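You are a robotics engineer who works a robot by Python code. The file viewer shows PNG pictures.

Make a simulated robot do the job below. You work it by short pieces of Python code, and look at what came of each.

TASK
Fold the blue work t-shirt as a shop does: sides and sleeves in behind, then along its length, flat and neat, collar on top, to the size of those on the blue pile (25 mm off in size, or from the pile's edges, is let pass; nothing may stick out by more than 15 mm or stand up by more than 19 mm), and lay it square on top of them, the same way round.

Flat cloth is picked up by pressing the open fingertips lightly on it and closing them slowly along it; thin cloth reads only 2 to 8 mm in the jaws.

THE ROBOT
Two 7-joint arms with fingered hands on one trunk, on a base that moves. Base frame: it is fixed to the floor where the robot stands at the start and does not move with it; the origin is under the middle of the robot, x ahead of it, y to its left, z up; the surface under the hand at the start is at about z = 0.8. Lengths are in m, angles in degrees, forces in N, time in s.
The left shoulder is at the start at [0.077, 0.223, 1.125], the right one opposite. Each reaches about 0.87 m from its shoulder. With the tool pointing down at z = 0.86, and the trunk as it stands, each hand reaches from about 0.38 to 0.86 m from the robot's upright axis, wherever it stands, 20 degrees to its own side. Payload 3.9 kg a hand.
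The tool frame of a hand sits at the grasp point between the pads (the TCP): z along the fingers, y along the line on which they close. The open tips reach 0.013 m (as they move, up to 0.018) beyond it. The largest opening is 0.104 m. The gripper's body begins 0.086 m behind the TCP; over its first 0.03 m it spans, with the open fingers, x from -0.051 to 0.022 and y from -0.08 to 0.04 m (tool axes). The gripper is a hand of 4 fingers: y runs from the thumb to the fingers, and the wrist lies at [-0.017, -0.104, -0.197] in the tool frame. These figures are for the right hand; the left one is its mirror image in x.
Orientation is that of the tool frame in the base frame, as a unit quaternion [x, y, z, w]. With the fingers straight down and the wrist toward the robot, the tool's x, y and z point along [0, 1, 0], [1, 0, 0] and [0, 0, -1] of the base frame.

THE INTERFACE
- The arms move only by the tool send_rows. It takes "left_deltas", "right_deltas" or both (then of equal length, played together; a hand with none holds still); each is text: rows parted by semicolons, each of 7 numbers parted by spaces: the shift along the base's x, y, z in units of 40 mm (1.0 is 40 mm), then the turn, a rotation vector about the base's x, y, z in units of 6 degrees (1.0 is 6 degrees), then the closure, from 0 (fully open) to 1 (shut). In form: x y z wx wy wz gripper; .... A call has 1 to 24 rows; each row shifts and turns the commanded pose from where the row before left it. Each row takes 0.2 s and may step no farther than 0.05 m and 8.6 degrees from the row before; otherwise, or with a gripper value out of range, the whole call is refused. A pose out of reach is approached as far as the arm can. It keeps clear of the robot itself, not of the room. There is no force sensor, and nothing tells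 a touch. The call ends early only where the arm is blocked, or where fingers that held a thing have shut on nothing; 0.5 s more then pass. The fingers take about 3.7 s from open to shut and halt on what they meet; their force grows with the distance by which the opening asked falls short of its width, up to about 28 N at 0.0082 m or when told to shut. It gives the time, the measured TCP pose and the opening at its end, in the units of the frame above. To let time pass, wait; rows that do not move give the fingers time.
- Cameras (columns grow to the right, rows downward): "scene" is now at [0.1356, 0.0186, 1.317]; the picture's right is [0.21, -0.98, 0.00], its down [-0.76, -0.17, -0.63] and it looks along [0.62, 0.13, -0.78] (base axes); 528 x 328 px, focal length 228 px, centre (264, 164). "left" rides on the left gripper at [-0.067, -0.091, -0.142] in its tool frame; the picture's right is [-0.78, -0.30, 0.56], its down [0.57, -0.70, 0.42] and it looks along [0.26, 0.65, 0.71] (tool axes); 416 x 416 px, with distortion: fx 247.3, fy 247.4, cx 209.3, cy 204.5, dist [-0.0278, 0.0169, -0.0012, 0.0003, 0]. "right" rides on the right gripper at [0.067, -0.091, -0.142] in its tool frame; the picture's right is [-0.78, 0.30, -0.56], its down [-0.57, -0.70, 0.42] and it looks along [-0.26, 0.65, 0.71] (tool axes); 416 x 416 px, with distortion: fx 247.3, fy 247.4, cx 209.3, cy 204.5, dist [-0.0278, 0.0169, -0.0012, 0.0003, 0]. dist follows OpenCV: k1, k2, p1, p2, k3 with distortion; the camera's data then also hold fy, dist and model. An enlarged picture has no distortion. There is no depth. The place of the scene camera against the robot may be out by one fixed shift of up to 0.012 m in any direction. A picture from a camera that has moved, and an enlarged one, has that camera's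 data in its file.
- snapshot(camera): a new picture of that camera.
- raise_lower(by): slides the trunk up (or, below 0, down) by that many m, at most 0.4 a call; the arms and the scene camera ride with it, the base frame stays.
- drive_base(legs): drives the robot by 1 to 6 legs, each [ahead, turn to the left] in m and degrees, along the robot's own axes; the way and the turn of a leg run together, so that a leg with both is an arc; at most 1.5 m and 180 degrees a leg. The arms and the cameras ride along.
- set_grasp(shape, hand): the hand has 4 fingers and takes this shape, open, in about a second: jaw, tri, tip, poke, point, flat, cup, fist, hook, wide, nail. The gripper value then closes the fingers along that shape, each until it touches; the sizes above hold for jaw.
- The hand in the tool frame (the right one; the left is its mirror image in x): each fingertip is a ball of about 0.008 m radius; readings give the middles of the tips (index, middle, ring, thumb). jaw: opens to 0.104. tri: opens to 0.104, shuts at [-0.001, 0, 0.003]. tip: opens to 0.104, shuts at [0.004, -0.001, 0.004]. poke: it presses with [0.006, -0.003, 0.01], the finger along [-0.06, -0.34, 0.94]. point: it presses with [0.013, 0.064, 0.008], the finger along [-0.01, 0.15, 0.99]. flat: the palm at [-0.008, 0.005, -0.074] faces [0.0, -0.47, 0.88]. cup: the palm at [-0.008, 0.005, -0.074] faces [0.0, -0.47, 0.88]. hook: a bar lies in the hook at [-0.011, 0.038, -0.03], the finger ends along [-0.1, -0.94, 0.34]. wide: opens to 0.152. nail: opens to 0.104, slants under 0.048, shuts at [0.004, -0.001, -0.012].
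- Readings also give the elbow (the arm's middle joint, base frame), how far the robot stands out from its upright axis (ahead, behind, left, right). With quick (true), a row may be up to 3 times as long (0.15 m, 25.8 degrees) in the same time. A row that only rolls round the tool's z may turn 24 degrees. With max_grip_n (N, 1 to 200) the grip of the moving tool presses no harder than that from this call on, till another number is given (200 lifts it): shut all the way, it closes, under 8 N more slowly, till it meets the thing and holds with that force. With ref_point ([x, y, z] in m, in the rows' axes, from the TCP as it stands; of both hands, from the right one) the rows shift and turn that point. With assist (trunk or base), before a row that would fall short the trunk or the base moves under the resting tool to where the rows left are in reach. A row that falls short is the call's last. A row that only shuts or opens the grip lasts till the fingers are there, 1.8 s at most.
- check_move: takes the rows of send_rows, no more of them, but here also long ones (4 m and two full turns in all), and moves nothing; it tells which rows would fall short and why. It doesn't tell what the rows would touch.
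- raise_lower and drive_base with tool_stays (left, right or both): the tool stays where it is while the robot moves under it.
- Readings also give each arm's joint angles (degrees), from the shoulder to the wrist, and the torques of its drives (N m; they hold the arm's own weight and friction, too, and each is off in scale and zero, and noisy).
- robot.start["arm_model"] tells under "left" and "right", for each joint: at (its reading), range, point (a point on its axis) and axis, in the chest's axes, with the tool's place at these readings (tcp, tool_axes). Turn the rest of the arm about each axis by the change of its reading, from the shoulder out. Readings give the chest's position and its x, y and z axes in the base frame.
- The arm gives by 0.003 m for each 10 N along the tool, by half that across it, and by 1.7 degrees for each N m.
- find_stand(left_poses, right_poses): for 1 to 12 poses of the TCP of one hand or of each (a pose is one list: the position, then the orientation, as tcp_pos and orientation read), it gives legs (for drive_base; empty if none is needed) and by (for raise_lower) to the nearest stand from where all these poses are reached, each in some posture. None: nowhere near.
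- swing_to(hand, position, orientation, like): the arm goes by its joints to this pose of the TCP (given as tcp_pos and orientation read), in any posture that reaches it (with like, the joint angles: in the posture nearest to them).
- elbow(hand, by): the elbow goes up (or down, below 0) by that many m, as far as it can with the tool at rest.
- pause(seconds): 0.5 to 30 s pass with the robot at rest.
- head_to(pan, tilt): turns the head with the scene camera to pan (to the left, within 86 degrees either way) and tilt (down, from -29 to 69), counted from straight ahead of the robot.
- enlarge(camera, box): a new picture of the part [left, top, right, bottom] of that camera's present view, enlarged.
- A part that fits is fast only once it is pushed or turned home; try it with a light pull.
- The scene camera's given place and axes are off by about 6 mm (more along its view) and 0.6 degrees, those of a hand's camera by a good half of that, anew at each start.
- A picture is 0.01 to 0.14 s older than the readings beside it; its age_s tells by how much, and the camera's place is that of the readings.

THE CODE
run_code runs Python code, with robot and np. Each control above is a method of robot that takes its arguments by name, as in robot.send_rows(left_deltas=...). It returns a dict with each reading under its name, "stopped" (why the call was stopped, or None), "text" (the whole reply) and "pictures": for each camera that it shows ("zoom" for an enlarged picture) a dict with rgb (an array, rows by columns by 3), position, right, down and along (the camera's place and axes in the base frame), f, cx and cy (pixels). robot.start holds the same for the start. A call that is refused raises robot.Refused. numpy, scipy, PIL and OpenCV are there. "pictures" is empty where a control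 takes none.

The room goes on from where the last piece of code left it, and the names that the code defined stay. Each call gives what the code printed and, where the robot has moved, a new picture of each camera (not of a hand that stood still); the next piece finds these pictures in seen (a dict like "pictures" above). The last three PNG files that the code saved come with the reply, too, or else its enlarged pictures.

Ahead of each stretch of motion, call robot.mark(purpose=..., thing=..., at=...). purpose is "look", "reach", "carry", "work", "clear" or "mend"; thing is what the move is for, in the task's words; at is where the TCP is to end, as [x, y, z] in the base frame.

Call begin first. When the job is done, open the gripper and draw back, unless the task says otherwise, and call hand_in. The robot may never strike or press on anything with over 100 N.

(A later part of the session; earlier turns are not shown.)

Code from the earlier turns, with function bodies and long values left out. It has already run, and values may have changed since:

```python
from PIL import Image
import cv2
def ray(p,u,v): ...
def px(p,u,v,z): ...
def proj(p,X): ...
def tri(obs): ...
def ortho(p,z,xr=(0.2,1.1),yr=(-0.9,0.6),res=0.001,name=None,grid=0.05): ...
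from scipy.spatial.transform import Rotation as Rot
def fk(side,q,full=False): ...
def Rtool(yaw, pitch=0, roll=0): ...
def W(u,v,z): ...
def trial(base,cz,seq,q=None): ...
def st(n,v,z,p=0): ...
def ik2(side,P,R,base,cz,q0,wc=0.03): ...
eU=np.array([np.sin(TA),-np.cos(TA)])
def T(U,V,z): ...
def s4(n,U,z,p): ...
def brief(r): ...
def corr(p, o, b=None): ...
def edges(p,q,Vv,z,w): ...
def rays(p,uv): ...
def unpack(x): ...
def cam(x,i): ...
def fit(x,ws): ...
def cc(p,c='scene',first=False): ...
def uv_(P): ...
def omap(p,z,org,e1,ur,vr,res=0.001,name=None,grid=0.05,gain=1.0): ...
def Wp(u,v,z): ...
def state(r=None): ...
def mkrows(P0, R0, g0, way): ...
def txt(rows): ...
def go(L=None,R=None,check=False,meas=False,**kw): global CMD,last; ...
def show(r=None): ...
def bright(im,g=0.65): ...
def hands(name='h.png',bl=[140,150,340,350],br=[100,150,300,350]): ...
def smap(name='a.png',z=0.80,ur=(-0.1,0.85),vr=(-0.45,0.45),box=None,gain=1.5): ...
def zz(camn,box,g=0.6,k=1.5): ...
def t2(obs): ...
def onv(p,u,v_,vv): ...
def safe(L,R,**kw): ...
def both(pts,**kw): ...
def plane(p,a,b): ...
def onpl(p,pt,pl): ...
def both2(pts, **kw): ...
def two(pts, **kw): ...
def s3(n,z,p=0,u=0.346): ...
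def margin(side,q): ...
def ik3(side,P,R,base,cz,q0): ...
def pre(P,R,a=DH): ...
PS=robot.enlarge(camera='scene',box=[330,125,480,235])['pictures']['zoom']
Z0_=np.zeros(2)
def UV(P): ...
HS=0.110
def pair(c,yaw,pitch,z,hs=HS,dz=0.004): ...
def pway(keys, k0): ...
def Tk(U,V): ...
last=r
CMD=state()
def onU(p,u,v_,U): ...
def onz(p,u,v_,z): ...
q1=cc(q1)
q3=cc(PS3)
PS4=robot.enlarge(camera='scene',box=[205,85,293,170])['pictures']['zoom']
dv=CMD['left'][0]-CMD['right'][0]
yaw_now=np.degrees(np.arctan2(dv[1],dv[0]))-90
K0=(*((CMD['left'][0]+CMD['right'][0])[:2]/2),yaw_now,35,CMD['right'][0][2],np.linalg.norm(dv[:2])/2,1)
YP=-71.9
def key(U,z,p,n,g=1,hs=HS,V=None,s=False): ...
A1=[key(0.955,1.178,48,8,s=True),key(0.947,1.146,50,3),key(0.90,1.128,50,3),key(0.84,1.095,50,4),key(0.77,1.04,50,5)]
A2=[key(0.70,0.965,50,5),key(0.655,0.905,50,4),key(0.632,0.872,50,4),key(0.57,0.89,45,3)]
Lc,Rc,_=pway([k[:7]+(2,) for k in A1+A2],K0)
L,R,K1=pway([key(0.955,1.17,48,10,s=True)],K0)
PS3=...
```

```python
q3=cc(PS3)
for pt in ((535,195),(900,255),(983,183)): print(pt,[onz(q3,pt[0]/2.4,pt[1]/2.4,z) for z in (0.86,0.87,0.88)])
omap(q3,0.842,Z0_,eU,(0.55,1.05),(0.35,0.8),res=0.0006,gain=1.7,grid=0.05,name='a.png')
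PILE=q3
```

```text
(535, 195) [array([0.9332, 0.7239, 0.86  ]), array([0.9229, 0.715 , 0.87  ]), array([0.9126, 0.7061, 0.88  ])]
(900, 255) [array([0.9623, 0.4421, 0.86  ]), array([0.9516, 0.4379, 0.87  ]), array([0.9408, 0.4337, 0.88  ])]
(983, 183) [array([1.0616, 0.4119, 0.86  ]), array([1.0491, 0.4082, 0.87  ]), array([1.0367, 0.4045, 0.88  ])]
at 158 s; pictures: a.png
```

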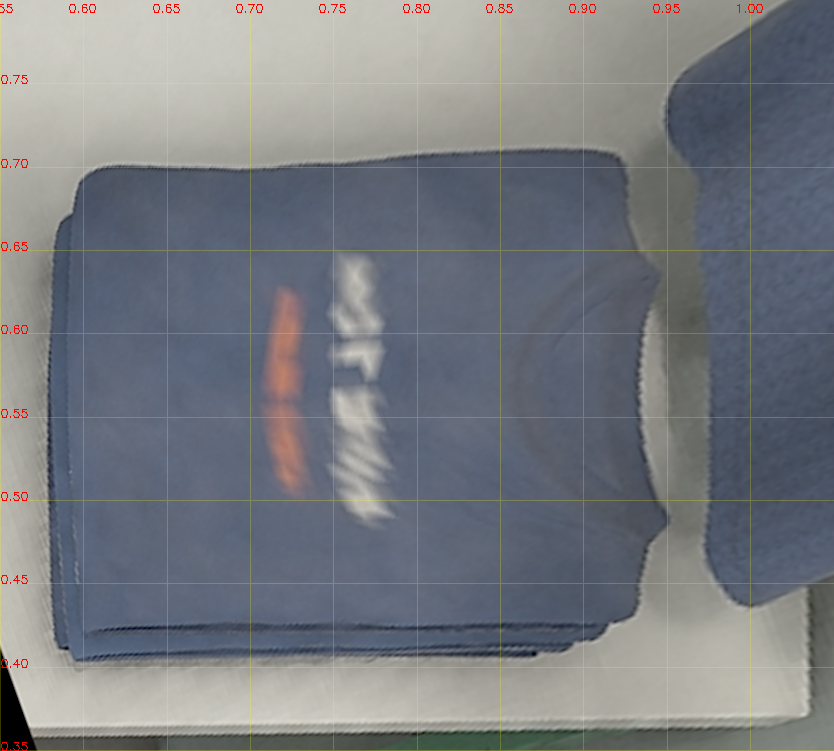

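```python
CMD=state();CMD['right']=(CMD['right'][0]+[0,0,0.0006],CMD['right'][1])
dv=CMD['left'][0]-CMD['right'][0];yaw_now=np.degrees(np.arctan2(dv[1],dv[0]))-90
K0=(*((CMD['left'][0]+CMD['right'][0])[:2]/2),yaw_now,48,CMD['right'][0][2],np.linalg.norm(dv[:2])/2,1);print(K0)
L,R,K1=pway([key(0.949,1.15,50,3),key(0.91,1.132,50,4),key(0.845,1.098,50,5),key(0.775,1.045,50,6)],K0)
if safe(L,R):
    PS3=robot.enlarge(camera='scene',box=[120,80,300,230])['pictures']['zoom']
    Image.fromarray(cv2.resize(bright(PS3['rgb'],0.55),None,fx=2.4,fy=2.4,interpolation=cv2.INTER_CUBIC)).save('b.png')
    print(UV(last['left_tcp_pos']),UV(last['right_tcp_pos']))
```

```text
(np.float64(0.81795), np.float64(-0.7416), np.float64(-71.9379034811906), 48, np.float64(1.1742), np.float64(0.10933806519231995), 1)
left uv [ 1.0498 -0.1167] z 1.0415 err [0.8 0.7 0.5] [-0.4 -0.3 -0.1] w 0.004 q [17.5, 46.8, -18.2, 91.0, 44.6, -6.1, 5.0] tq [13.93, 9.08, 7.94, 6.12, -0.75, 1.2, 0.09]
   tips [[-0.0087, 0.0122, 0.0055], [0.011, 0.0149, 0.0051], [0.0295, 0.0045, -0.0001], [0.0017, -0.0054, 0.0009]] tip z [1.0474 1.0498 1.0451 1.0368]
right uv [ 1.0283 -0.3366] z 1.0445 err [-0.1  0.2 -0.5] [ 0.   0.1 -0.2] w 0.0072 q [96.4, 5.8, -118.3, 76.1, 25.7, -94.1, 134.2] tq [18.2, 6.43, 7.36, -4.37, -0.9, -0.9, 0.11]
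   tips [[0.0088, 0.016, 0.0046], [-0.0114, 0.0169, 0.0063], [-0.0298, 0.0074, 0.0012], [0.0013, -0.0032, 0.0]] tip z [1.0538 1.0534 1.0494 1.042 ]
t 161.9 chest [0.1899, -0.1297, 1.2628] [0.1886, -0.1279, -54.2]
[[0.7725 0.6753 1.0415]] [[0.7769 0.4543 1.0445]]
at 162 s; pictures: scene, right, left, b.png
```

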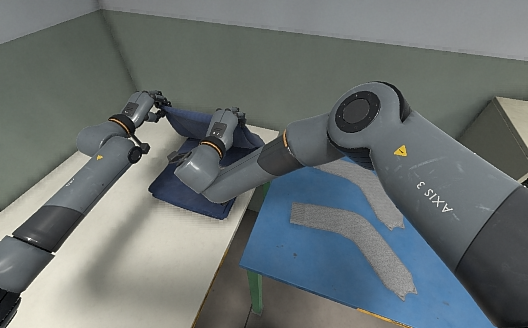

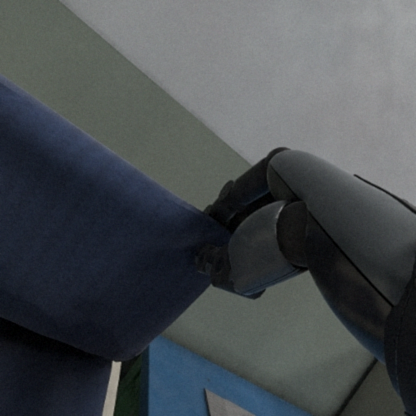

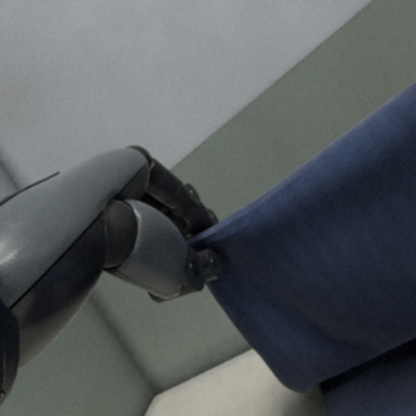

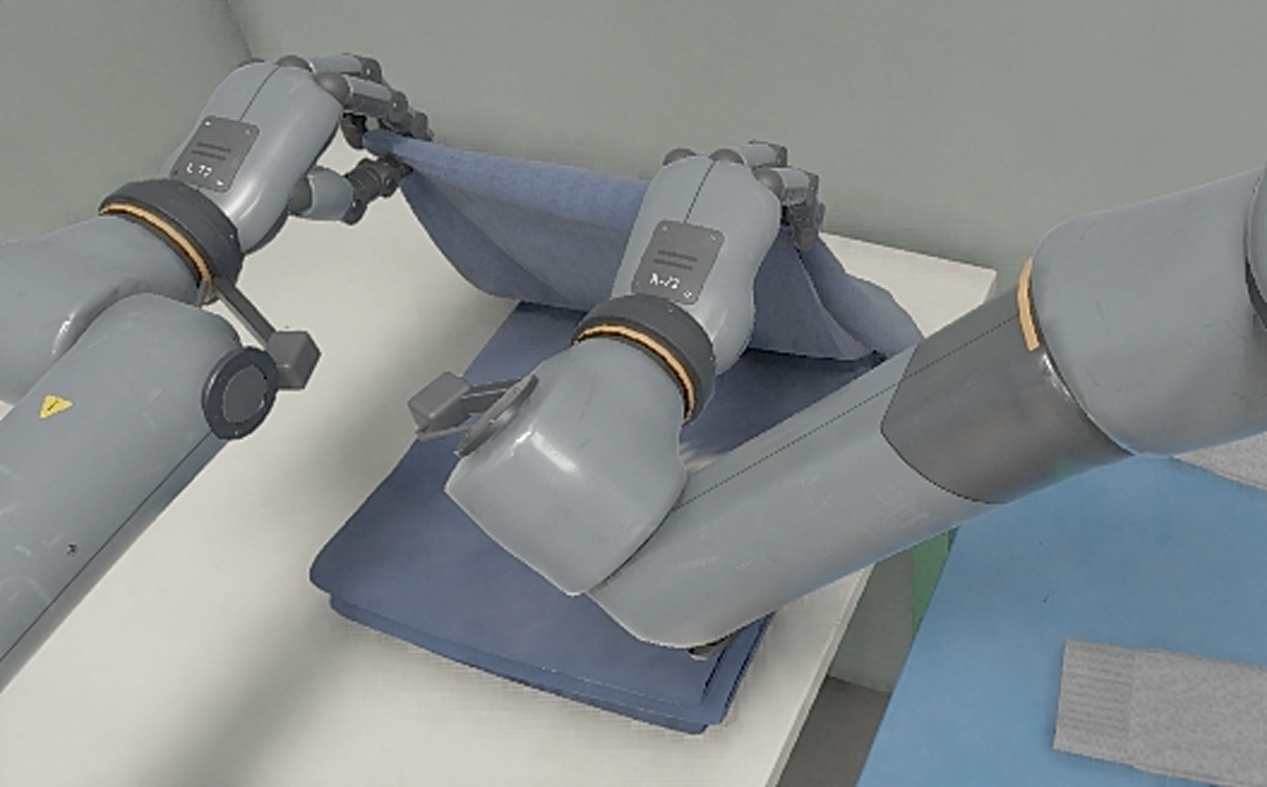

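```python
base=(0.19,-0.1297,-54.6)
def lowpts(side,q):
    p,R_,pts=fk(side,q,True);Rb=Rot.from_euler('z',base[2],degrees=True).as_matrix()
    return np.array([UV(Rb@x+[base[0],base[1],1.2628])[0] for x in pts[3:]+[p]])
for s in ('left','right'):
    q0=np.array(last[s+'_joint angles']);print(s,'now\n',lowpts(s,q0))
    for p_ in (50,38):
        l,r=pair(Tk(0.632,0.562),YP,p_,0.872);P_,R_=(l if s=='left' else r)
        q_,e,_=ik2(s,P_,R_,base,1.2628,q0);print(p_,q_.round(),e,'\n',lowpts(s,q_))
```

```text
left now
 [[0.2174 0.6002 1.0786]
 [0.3274 0.6232 1.0662]
 [0.5582 0.685  1.0864]
 [0.6131 0.6857 1.0841]
 [0.7764 0.6709 1.0422]]
50 [ -4.  51. -26.  89.  43.  22.   4.] 0.00010724008213605356 
 [[0.1134 0.5865 1.0709]
 [0.2028 0.6129 1.0068]
 [0.412  0.6846 0.9143]
 [0.4669 0.6857 0.9114]
 [0.6299 0.672  0.868 ]]
38 [ -5.  53. -22.  95.  43.   4.   5.] 0.0001454530766470131 
 [[0.1098 0.5932 1.0797]
 [0.2064 0.618  1.0264]
 [0.4263 0.6849 0.9585]
 [0.4795 0.6859 0.9443]
 [0.6299 0.672  0.868 ]]
right now
 [[0.5709 0.1345 1.2765]
 [0.5855 0.223  1.2075]
 [0.5612 0.4312 1.0913]
 [0.6161 0.4317 1.0884]
 [0.7787 0.4498 1.045 ]]
50 [ 38. -13. -87.  45. -44. -94. 118.] 0.0035996513462816897 
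 [[0.4294 0.1095 1.0398]
 [0.4384 0.1978 0.9698]
 [0.4168 0.431  0.9183]
 [0.4717 0.4321 0.9154]
 [0.6341 0.452  0.872 ]]
38 [ 40.  -9. -85.  57. -33. -93. 111.] 0.0017277423121731558 
 [[0.4526 0.0968 1.0433]
 [0.4549 0.1937 0.9852]
 [0.4312 0.4312 0.9625]
 [0.4843 0.4323 0.9483]
 [0.6341 0.452  0.872 ]]
at 162 s; pictures: none, as the robot has not moved
```

```python
L,R,K2=pway([key(0.705,0.972,48,6),key(0.66,0.912,46,5),key(0.636,0.876,45,4)],K1)
if safe(L,R):
    PS3=robot.enlarge(camera='scene',box=[120,100,300,250])['pictures']['zoom']
    Image.fromarray(cv2.resize(bright(PS3['rgb'],0.55),None,fx=2.4,fy=2.4,interpolation=cv2.INTER_CUBIC)).save('b.png')
    print(UV(last['left_tcp_pos']),UV(last['right_tcp_pos']))
    omap(cc(PS3),0.86,Z0_,eU,(0.5,1.05),(0.35,0.8),res=0.0006,gain=1.7,grid=0.05,name='a.png')
    hands(bl=[0,0,416,416],br=[0,0,416,416]);
```

```text
left uv [ 0.9112 -0.1038] z 0.8734 err [-0.   0.6  1.4] [-0.4 -0.1 -0. ] w 0.004 q [-3.8, 52.5, -24.8, 92.4, 44.3, 13.7, 3.7] tq [6.24, 8.11, 6.17, 4.4, -0.62, 0.68, 0.01]
   tips [[-0.0087, 0.0122, 0.0055], [0.011, 0.0149, 0.0051], [0.0295, 0.0045, -0.0001], [0.0018, -0.0071, 0.0012]] tip z [0.8782 0.8804 0.8766 0.8675]
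right uv [ 0.8898 -0.3232] z 0.8771 err [-0.4  0.3  1.1] [-0.5 -0.1 -0.3] w 0.0072 q [60.8, -9.1, -111.4, 58.8, -1.2, -102.8, 129.8] tq [11.39, -3.77, 5.87, 1.07, -0.82, -0.48, 0.12]
   tips [[0.0088, 0.016, 0.0046], [-0.0107, 0.0163, 0.0046], [-0.0296, 0.0072, -0.0005], [0.0013, -0.0032, 0.0]] tip z [0.8853 0.8855 0.8826 0.8748]
t 165.5 chest [0.1895, -0.1293, 1.2627] [0.1886, -0.1279, -54.2]
[[0.6333 0.6718 0.8734]] [[0.6377 0.4514 0.8771]]
at 166 s; pictures: scene, right, left, b.png, a.png, h.png
```

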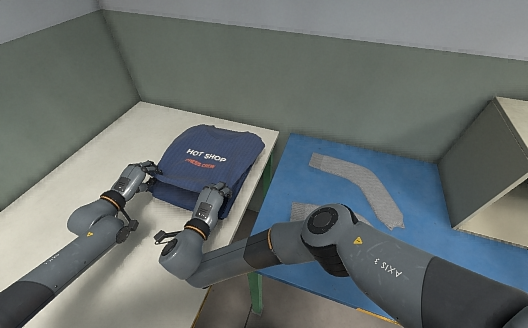

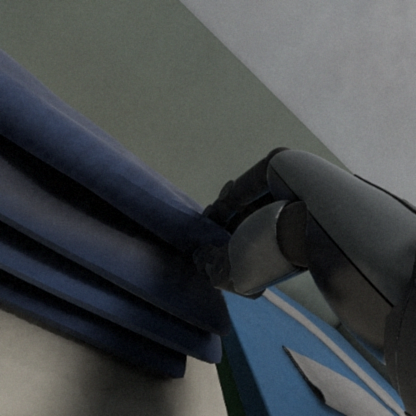

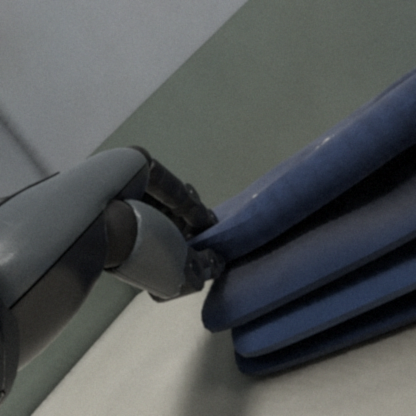

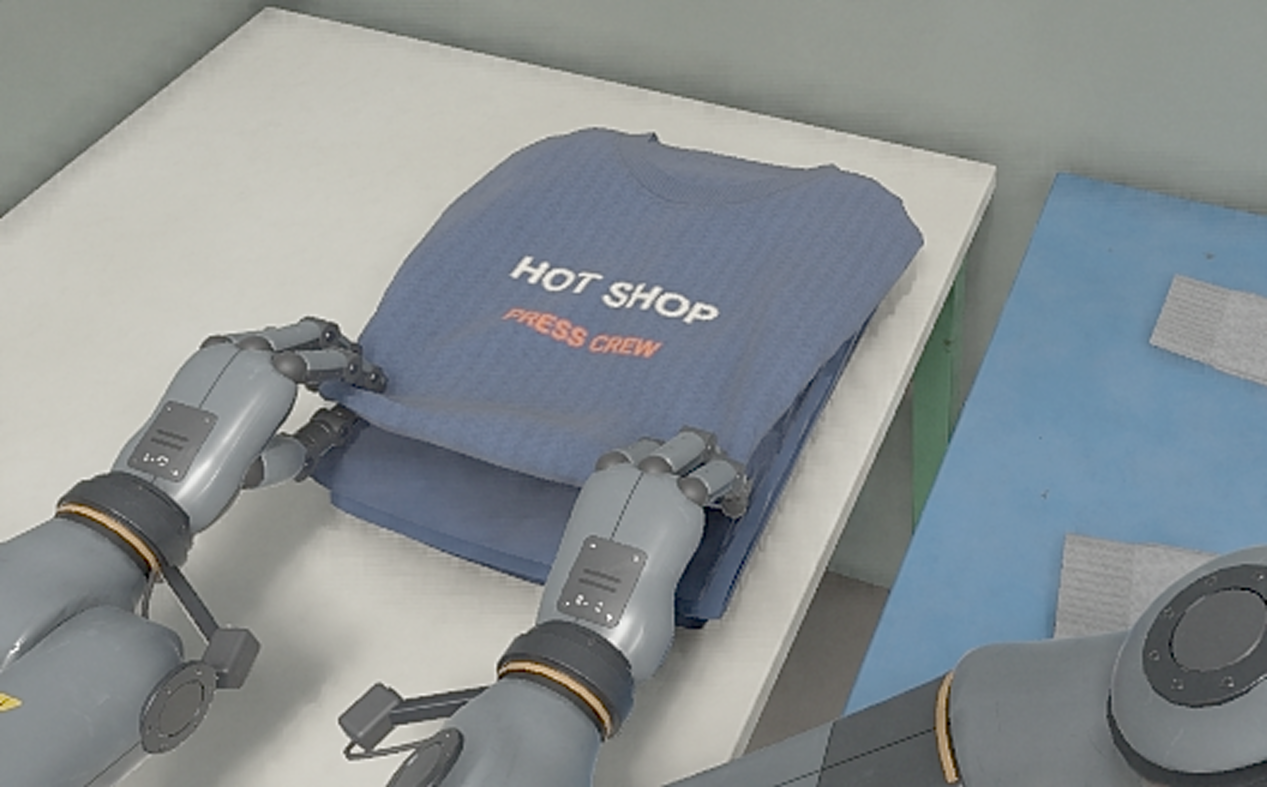

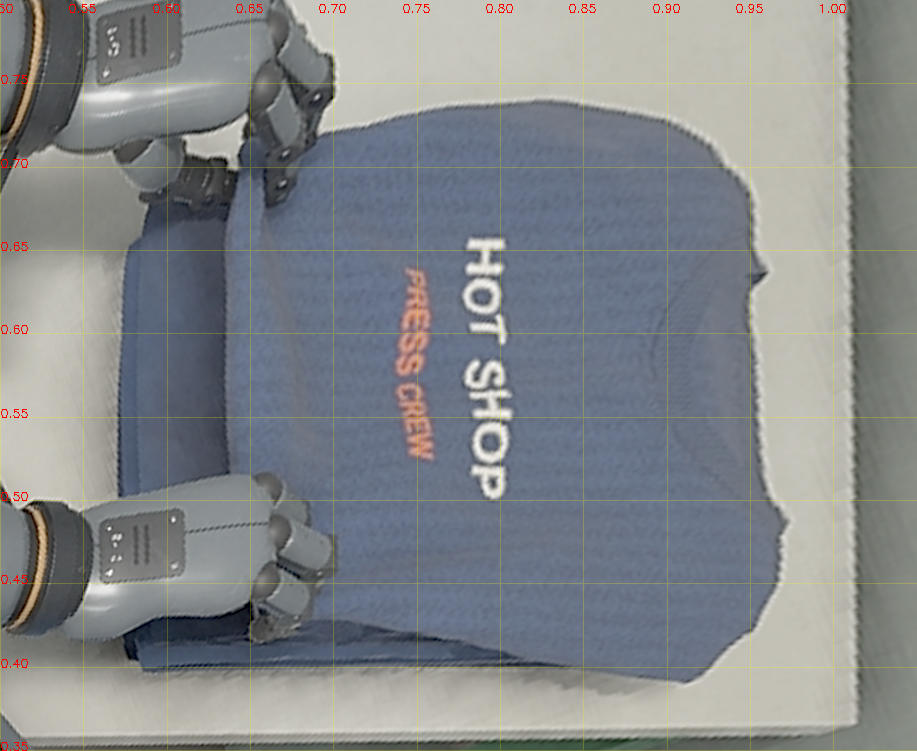

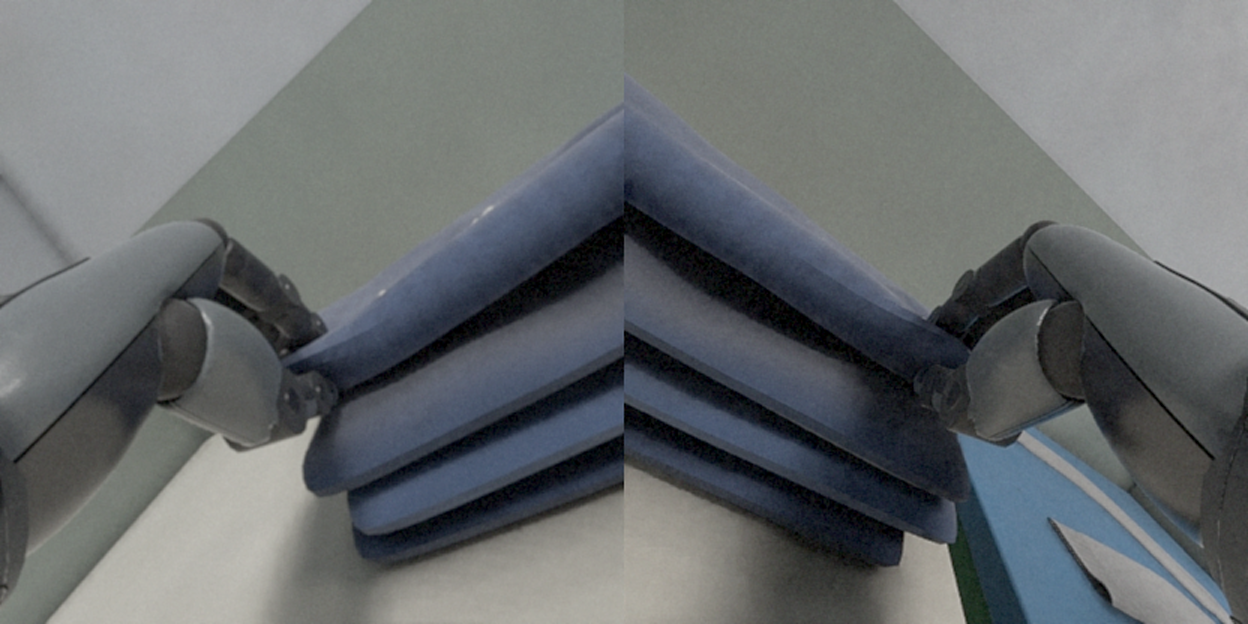

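```python
pl_,a=zz('left',[200,60,416,276],k=2,g=0.45);pr_,b_=zz('right',[0,40,230,270],k=2,g=0.45);Image.fromarray(np.hstack([a,b_])).save('a.png')
ps_,c_=zz('scene',[150,115,275,225],k=2.6,g=0.5);Image.fromarray(c_).save('b.png')
print(UV(cc(pl_,'left')['position']),UV(cc(pr_,'right')['position']),UV(cc(ps_)['position']))
```

```text
[[0.4676 0.6106 0.9108]] [[0.4678 0.5142 0.9133]] [[0.3093 0.1864 1.4659]]
at 166 s; pictures: a.png, b.png
```

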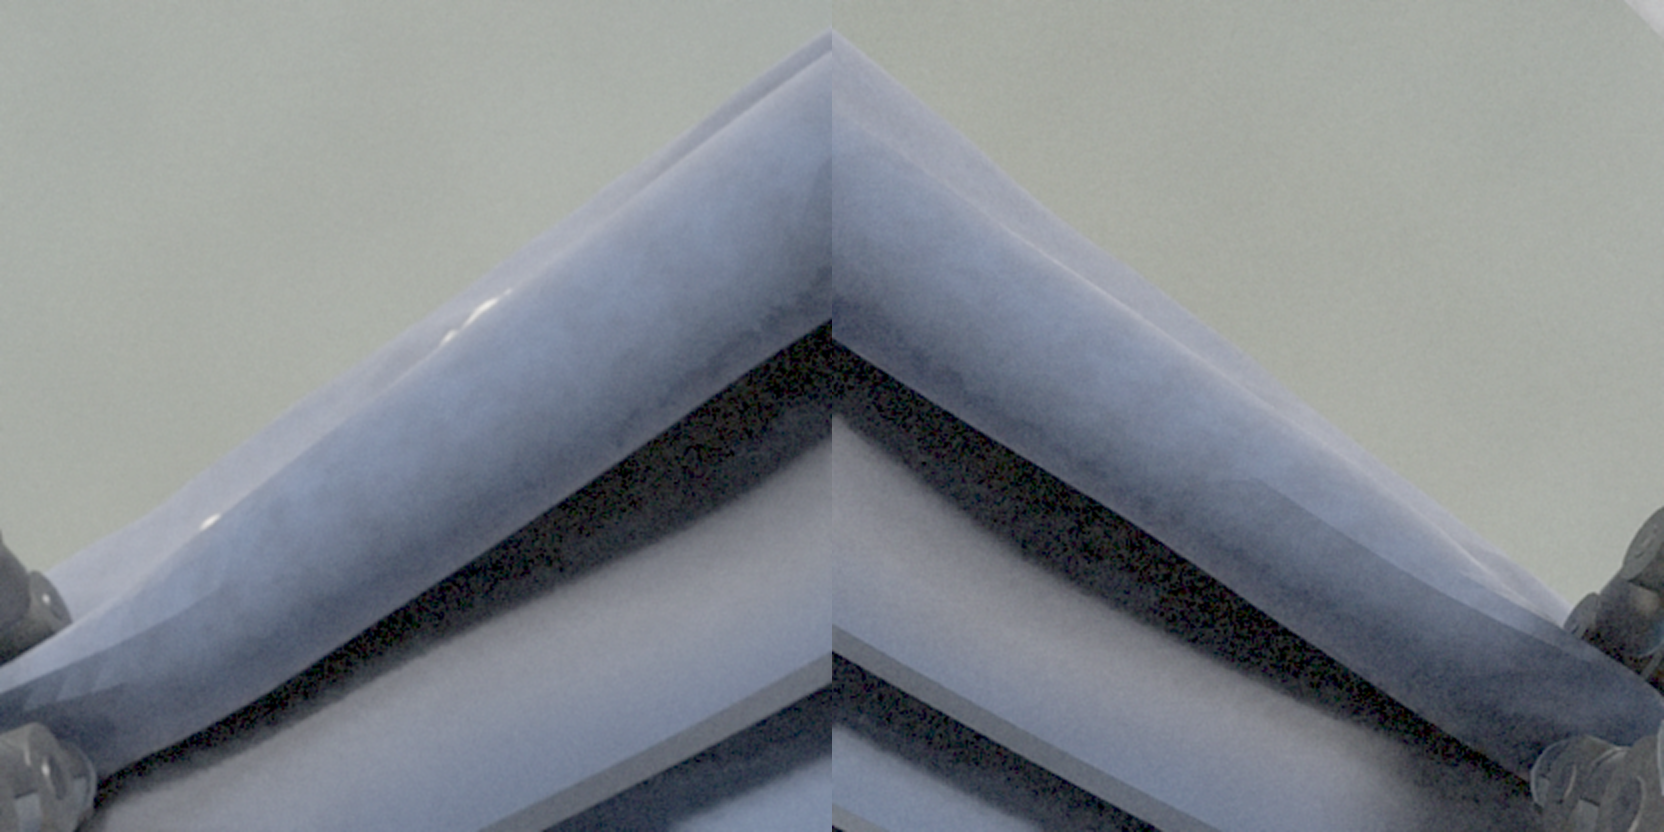

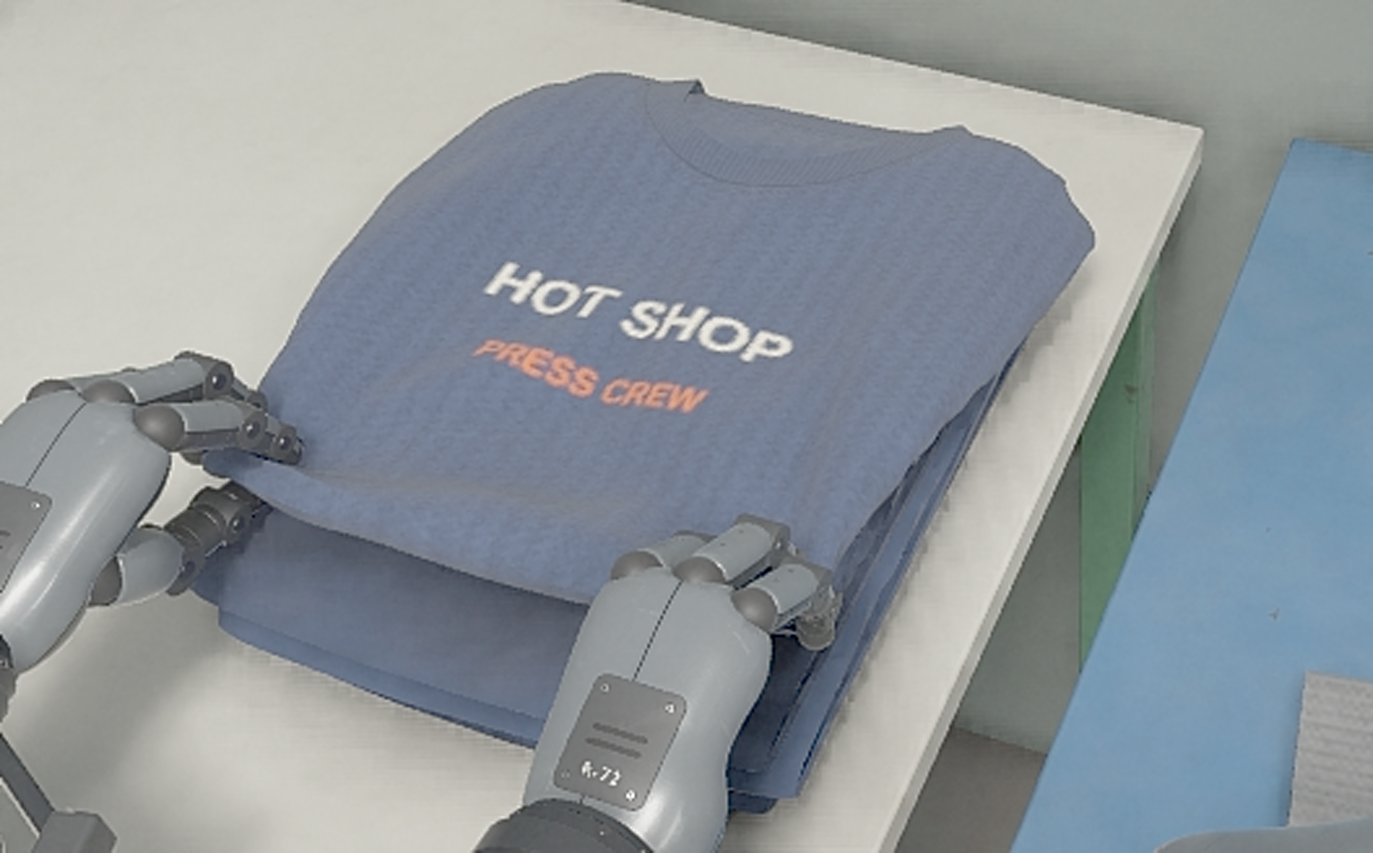

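```python
ql=cc(pl_,'left');qr=cc(pr_,'right');qs=cc(ps_)
print('spots',[onU(ql,a_/2,b2/2,0.78) for a_,b2 in ((210,521),(450,338),(487,305))])
print('H',UV(tri([(ql,105,260.5),(qs,507/2.6,268/2.6)])[0]),tri([(ql,105,260.5),(qs,507/2.6,268/2.6)])[1])
for U in (0.78,0.86):
    print('sil L',U,np.array([onU(ql,a_/2,b2/2,U) for a_,b2 in ((70,560),(170,497),(300,405),(450,303),(600,195),(825,35))]))
    print('sil R',U,np.array([onU(qr,(a_-832)/2,b2/2,U) for a_,b2 in ((840,35),(1000,172),(1200,322),(1400,475),(1565,610))]))
print('fold top',np.array([onU(ql,a_/2,b2/2,0.635) for a_,b2 in ((230,510),(440,345),(700,150))]))
print('fold bottom',np.array([onU(ql,a_/2,b2/2,0.645) for a_,b2 in ((230,705),(520,520),(800,340))]))
print('pile edge',np.array([onU(ql,a_/2,b2/2,0.597) for a_,b2 in ((520,810),(800,668))]))
print('pile top',np.array([onU(ql,a_/2,b2/2,0.64) for a_,b2 in ((300,715),(560,590),(800,455))]))
for z in (0.85,0.87,0.89): print(z,np.array([onz(qs,a_/2.6,b2/2.6,z) for a_,b2 in ((490,280),(790,350),(697,82),(962,128),(1094,240),(600,73),(400,185),(300,310))]).round(3)[:,:2].tolist())
```

```text
spots [array([0.78  , 0.647 , 0.8757]), array([0.78  , 0.5563, 0.8805]), array([0.78  , 0.5429, 0.8824])]
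H [[0.7878 0.6465 0.8739]] [array([2.5, 0.1]), array([-1.1, -0.8])]
sil L 0.78 [[0.78   0.6934 0.8919]
 [0.78   0.653  0.8898]
 [0.78   0.6027 0.89  ]
 [0.78   0.5507 0.8892]
 [0.78   0.5028 0.8899]
 [0.78   0.4391 0.8903]]
sil R 0.78 [[0.78   0.7088 0.8951]
 [0.78   0.6577 0.891 ]
 [0.78   0.5894 0.8906]
 [0.78   0.511  0.8894]
 [0.78   0.4355 0.8857]]
sil L 0.86 [[0.86   0.7146 0.887 ]
 [0.86   0.6639 0.8845]
 [0.86   0.6007 0.8847]
 [0.86   0.5354 0.8837]
 [0.86   0.4752 0.8845]
 [0.86   0.3951 0.8851]]
sil R 0.86 [[0.86   0.7587 0.8905]
 [0.86   0.6944 0.8853]
 [0.86   0.6087 0.8848]
 [0.86   0.5102 0.8833]
 [0.86   0.4154 0.8786]]
fold top [[0.635  0.6261 0.8916]
 [0.635  0.5833 0.8946]
 [0.635  0.5389 0.8965]]
fold bottom [[0.645  0.6488 0.8592]
 [0.645  0.5874 0.8603]
 [0.645  0.5381 0.8613]]
pile edge [[0.597  0.6146 0.8401]
 [0.597  0.5773 0.8397]]
pile top [[0.64   0.6381 0.8521]
 [0.64   0.5893 0.8477]
 [0.64   0.5489 0.847 ]]
0.85 [[0.796, 0.666], [0.803, 0.507], [0.969, 0.643], [0.982, 0.491], [0.924, 0.396], [0.958, 0.698], [0.841, 0.748], [0.747, 0.741]]
0.87 [[0.78, 0.651], [0.787, 0.496], [0.947, 0.629], [0.96, 0.481], [0.904, 0.389], [0.937, 0.681], [0.824, 0.73], [0.733, 0.723]]
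0.89 [[0.765, 0.635], [0.771, 0.486], [0.926, 0.614], [0.938, 0.471], [0.884, 0.382], [0.916, 0.664], [0.806, 0.712], [0.719, 0.705]]
at 166 s; pictures: none, as the robot has not moved
```

```python
L,R,K3=pway([key(0.626,0.872,45,3)],K2)
safe(L,R)
robot.mark(purpose='clear',thing='the folded t-shirt: let go of the fold',at=[float(v) for v in T(0.56,0.45,0.93)])
L,R,K4=pway([key(0.631,0.879,45,3,g=0.85),key(0.632,0.884,45,3,g=0.66),key(0.60,0.882,42,4,g=0.6),key(0.565,0.895,35,3,g=0.55),key(0.555,0.95,12,5,g=0.5,hs=0.125)],K3)
if safe(L,R):
    PS3=robot.enlarge(camera='scene',box=[140,110,285,235])['pictures']['zoom']
    Image.fromarray(cv2.resize(bright(PS3['rgb'],0.55),None,fx=2.4,fy=2.4,interpolation=cv2.INTER_CUBIC)).save('b.png')
    omap(cc(PS3),0.872,Z0_,eU,(0.5,1.05),(0.35,0.8),res=0.0006,gain=1.7,grid=0.05,name='a.png')
    hands(bl=[0,0,416,416],br=[0,0,416,416]);
```

```text
left uv [ 0.901 -0.103] z 0.8709 err [-0.3  0.7  2.9] [-0.5 -0.1 -0. ] w 0.004 q [-5.3, 53.1, -24.7, 92.9, 44.2, 15.0, 3.8] tq [4.13, 8.99, 4.99, 3.47, -0.54, 0.08, -0.03]
   tips [[-0.0087, 0.0122, 0.0055], [0.011, 0.0149, 0.0051], [0.0295, 0.0045, -0.0001], [0.0018, -0.0071, 0.0012]] tip z [0.8758 0.8779 0.8741 0.865 ]
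right uv [ 0.8797 -0.3225] z 0.8736 err [-0.7  0.3  1.6] [-0.3 -0.  -0.3] w 0.0068 q [56.5, -9.6, -108.1, 57.4, -7.2, -102.8, 127.1] tq [9.16, -5.06, 5.47, 1.94, -0.6, -0.06, 0.06]
   tips [[0.0088, 0.016, 0.0046], [-0.0107, 0.0163, 0.0046], [-0.0296, 0.0072, -0.0005], [0.0013, -0.0032, 0.0]] tip z [0.8817 0.882  0.8791 0.8713]
t 167.2 chest [0.1889, -0.1293, 1.263] [0.1886, -0.1279, -54.2]
left uv [ 0.8322 -0.0804] z 0.9447 err [ 0.4  0.6 -1.3] [-0.6  0.1 -0.1] w 0.0508 q [-14.1, 80.5, -9.8, 116.2, 59.0, -24.6, 15.5] tq [7.58, 10.03, 9.16, 2.54, -0.93, 0.98, 0.03]
   tips [[-0.0101, 0.0325, 0.0044], [0.0108, 0.0335, 0.0037], [0.0325, 0.0331, -0.0007], [0.0002, -0.0338, 0.0028]] tip z [0.9475 0.9483 0.9524 0.9346]
right uv [ 0.8072 -0.3296] z 0.949 err [-0.1  0.9 -1. ] [-0.2  0.1 -0.2] w 0.0512 q [56.2, 2.1, -83.7, 93.9, 8.9, -111.5, 111.2] tq [11.94, -2.46, 8.47, 3.68, -1.3, -0.31, 0.1]
   tips [[0.0096, 0.0331, 0.0036], [-0.0113, 0.0344, 0.0041], [-0.033, 0.0344, -0.0008], [0.0006, -0.0337, 0.0035]] tip z [0.9524 0.9523 0.9571 0.9385]
t 171.9 chest [0.1899, -0.1292, 1.2633] [0.1886, -0.1279, -54.2]
at 172 s; pictures: scene, right, left, b.png, a.png, h.png
```

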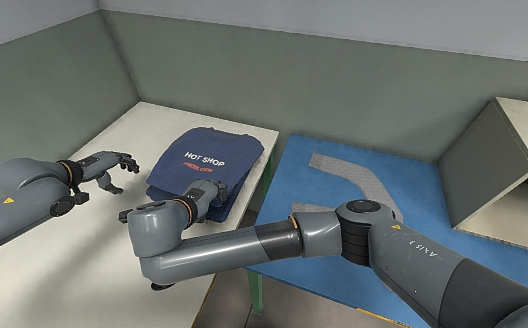

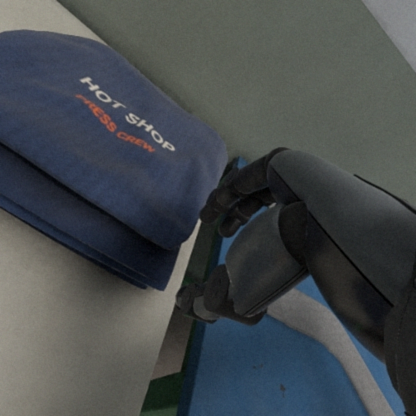

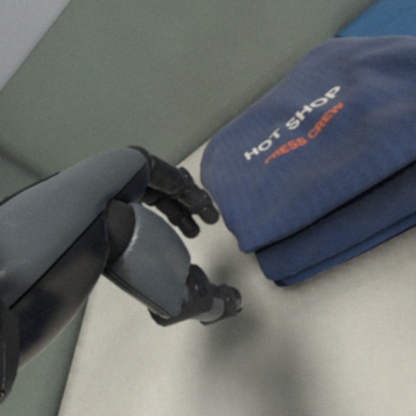

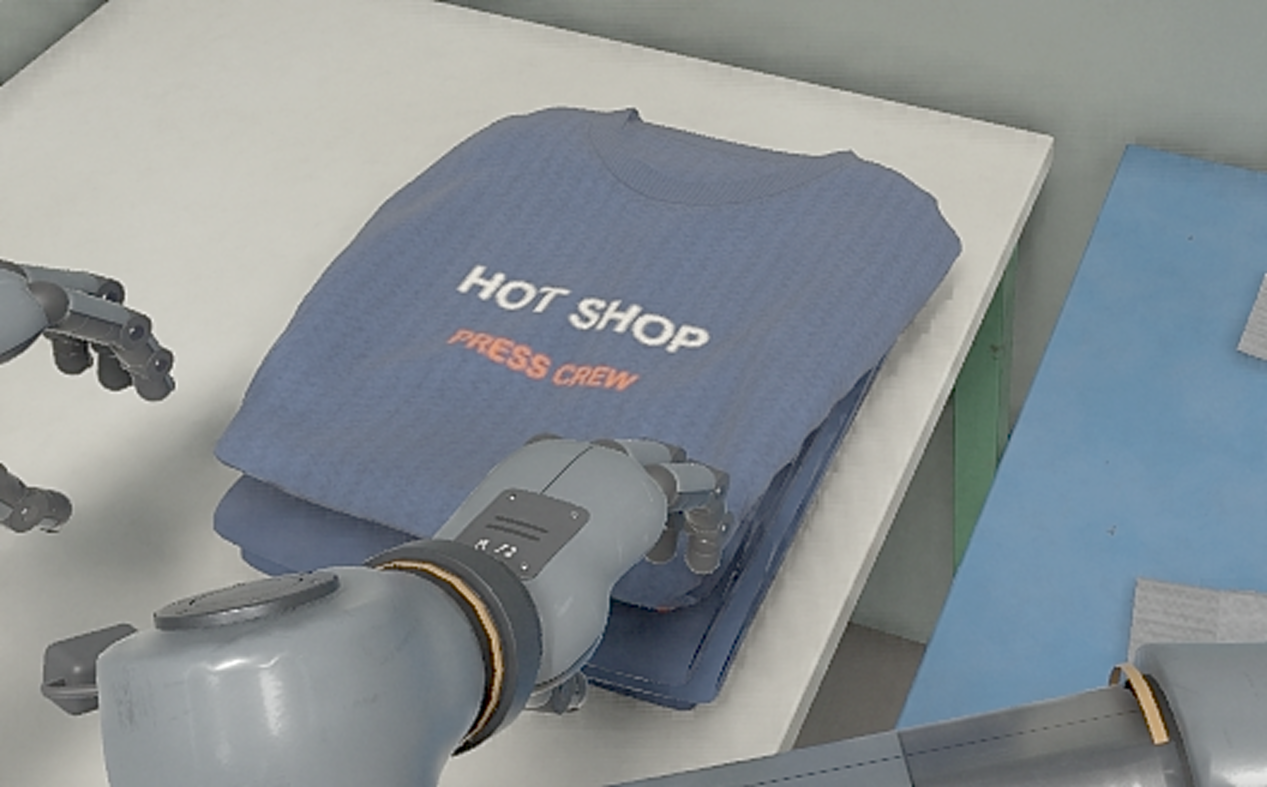

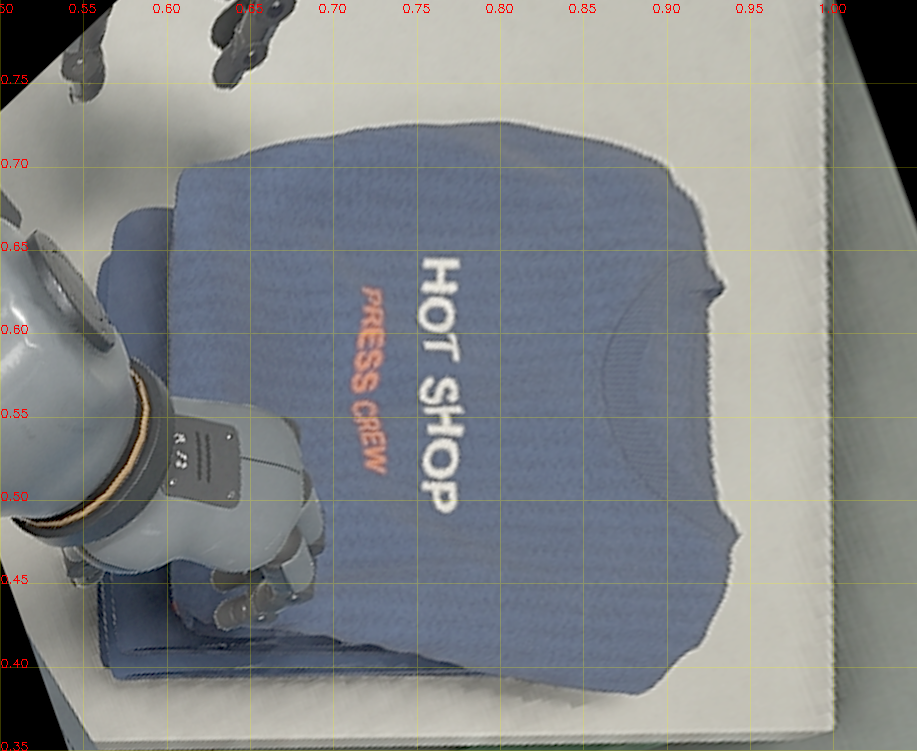

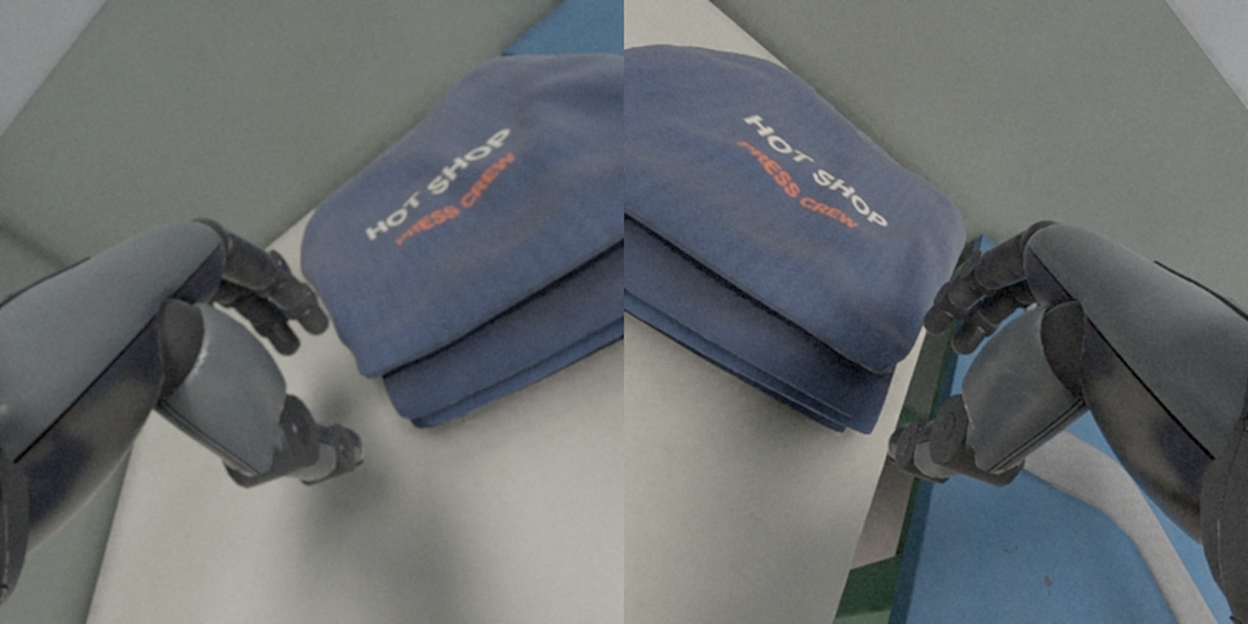

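```python
pl_,a=zz('left',[180,20,416,300],k=2,g=0.55);pr_,b_=zz('right',[0,15,260,300],k=2,g=0.55);Image.fromarray(np.hstack([a,b_])).save('b.png')
ql=cc(pl_,'left');qr=cc(pr_,'right');qs=cc(PS3)
print(UV(ql['position']),UV(qr['position']))
ims=[omap(q,0.875,Z0_,eU,(0.55,1.05),(0.33,0.8),res=0.001,gain=1.7,grid=0.05) for q in (ql,qr,qs)]
Image.fromarray(np.hstack(ims)).save('a.png')
```

```text
[[0.4337 0.6257 1.0669]] [[0.4343 0.4991 1.0713]]
at 172 s; pictures: b.png, a.png
```

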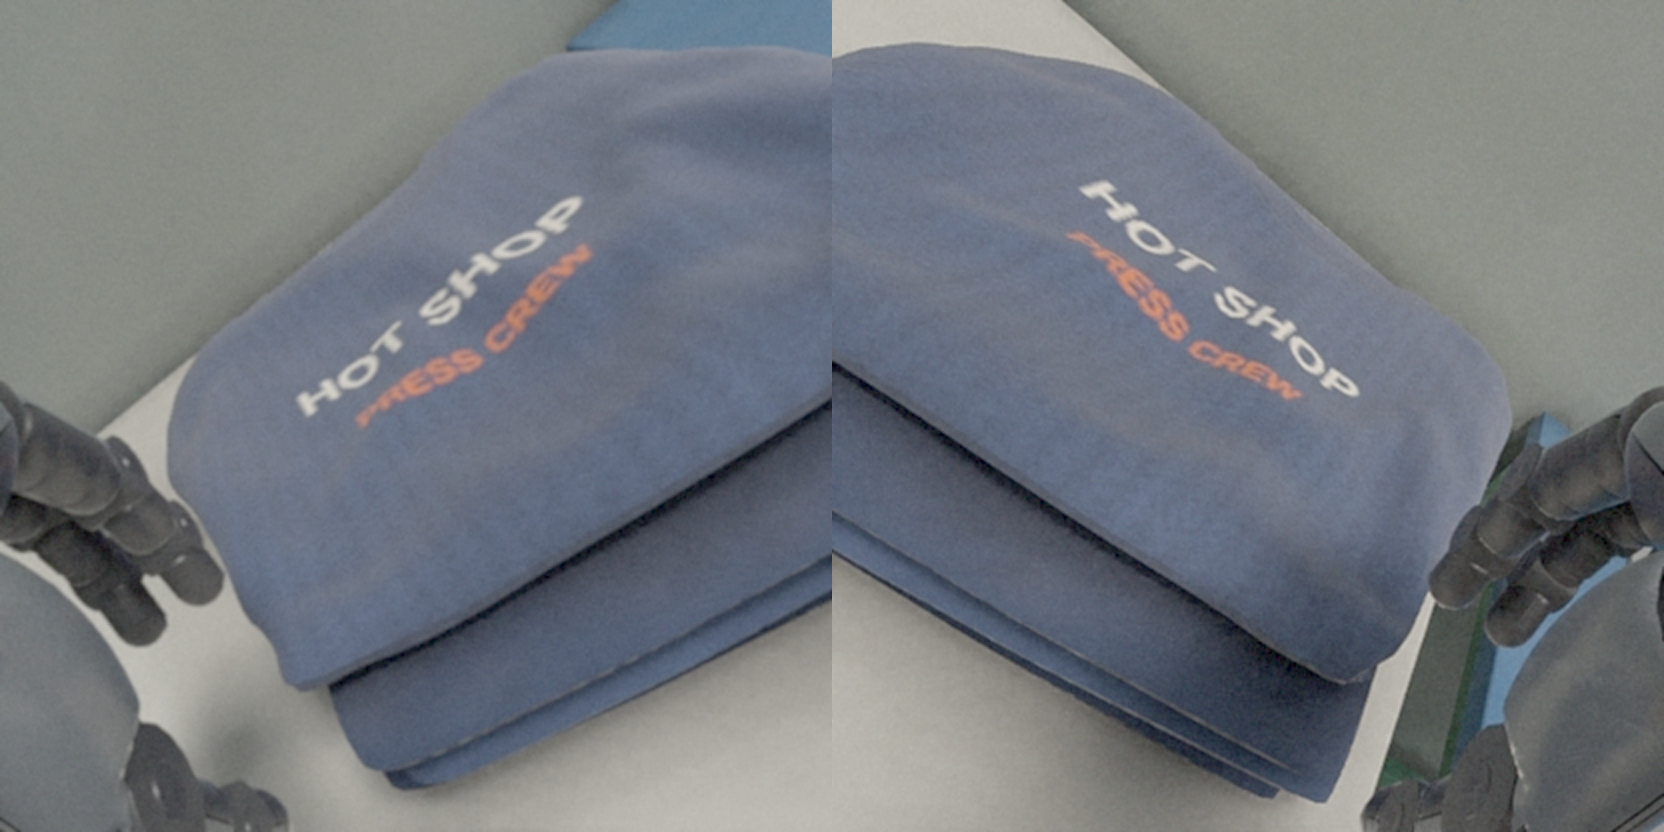

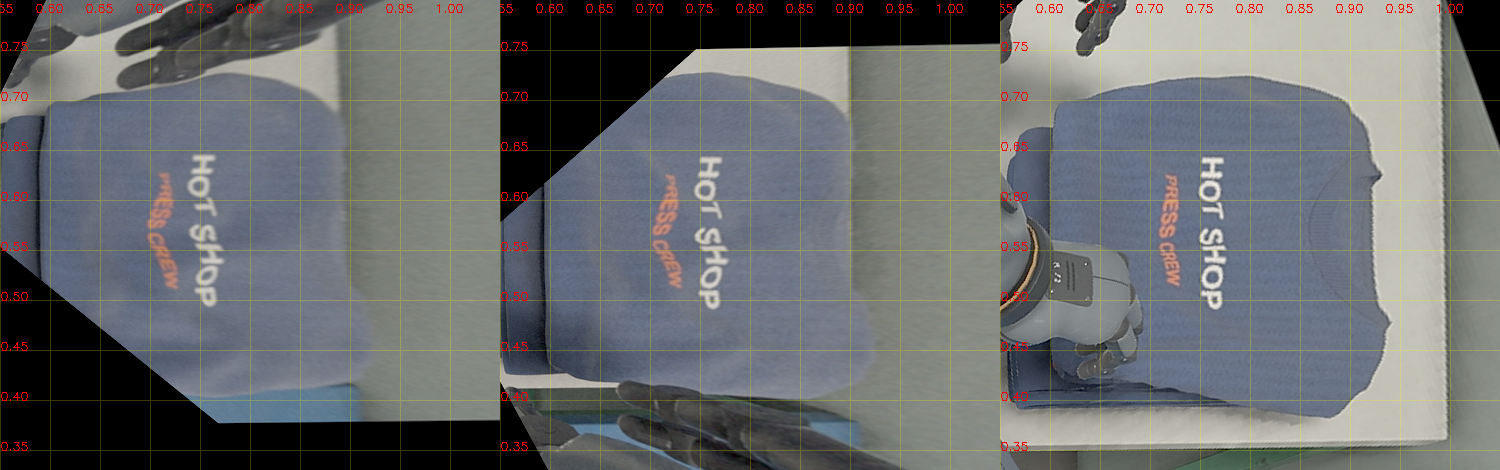

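```python
qs=cc(seen['scene']);print('leg foot',UV(px(qs,257,312,0)),'blue corner',UV(px(qs,240,266,0.797)))
robot.mark(purpose='mend',thing='the folded t-shirt: take it off the pile, its top half came out too wide',at=[float(v) for v in T(0.603,0.452,0.857)])
L,R,K5=pway([key(0.595,0.89,33,6,g=0.5),key(0.603,0.864,35,4,g=0.5)],K4)
if safe(L,R):
    hands(bl=[100,100,400,400],br=[16,100,316,400]);
    for s in ('left','right'):
        P,R_=state()[s];print(s,UV(np.array(last[s+'_fingertips'])@R_.T+P))
```

```text
leg foot [[0.5178 0.2919 0.    ]] blue corner [[0.4913 0.3187 0.797 ]]
left uv [ 0.8789 -0.1006] z 0.8601 err [0.1 0.  0.1] [-0.3 -0.1 -0.3] w 0.0532 q [-8.5, 55.9, -21.6, 98.4, 44.3, 2.7, 5.1] tq [6.81, 8.57, 7.53, 5.07, -0.76, 0.99, 0.05]
   tips [[-0.0101, 0.0325, 0.0044], [0.011, 0.0342, 0.0035], [0.0325, 0.0331, -0.0007], [-0.0001, -0.0358, 0.003]] tip z [0.8753 0.877  0.8798 0.8369]
right uv [ 0.8578 -0.3201] z 0.863 err [-0.2 -0.6 -1. ] [-0.4  0.2 -0.2] w 0.0524 q [55.7, -7.3, -103.4, 64.7, -3.6, -101.7, 124.4] tq [11.17, -4.36, 6.5, 1.67, -0.97, -0.46, 0.11]
   tips [[0.0101, 0.0339, 0.0044], [-0.0113, 0.0344, 0.0041], [-0.033, 0.0344, -0.0008], [-0.0001, -0.035, 0.0027]] tip z [0.879  0.8796 0.8837 0.8406]
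t 175.1 chest [0.1891, -0.129, 1.2632] [0.1886, -0.1279, -54.2]
left [[0.6301 0.6614 0.8753]
 [0.6306 0.6825 0.877 ]
 [0.627  0.704  0.8798]
 [0.5734 0.6707 0.8369]]
right [[0.6357 0.4614 0.879 ]
 [0.6363 0.44   0.8796]
 [0.6338 0.4183 0.8837]
 [0.5787 0.4501 0.8406]]
at 175 s; pictures: scene, right, left, h.png
```

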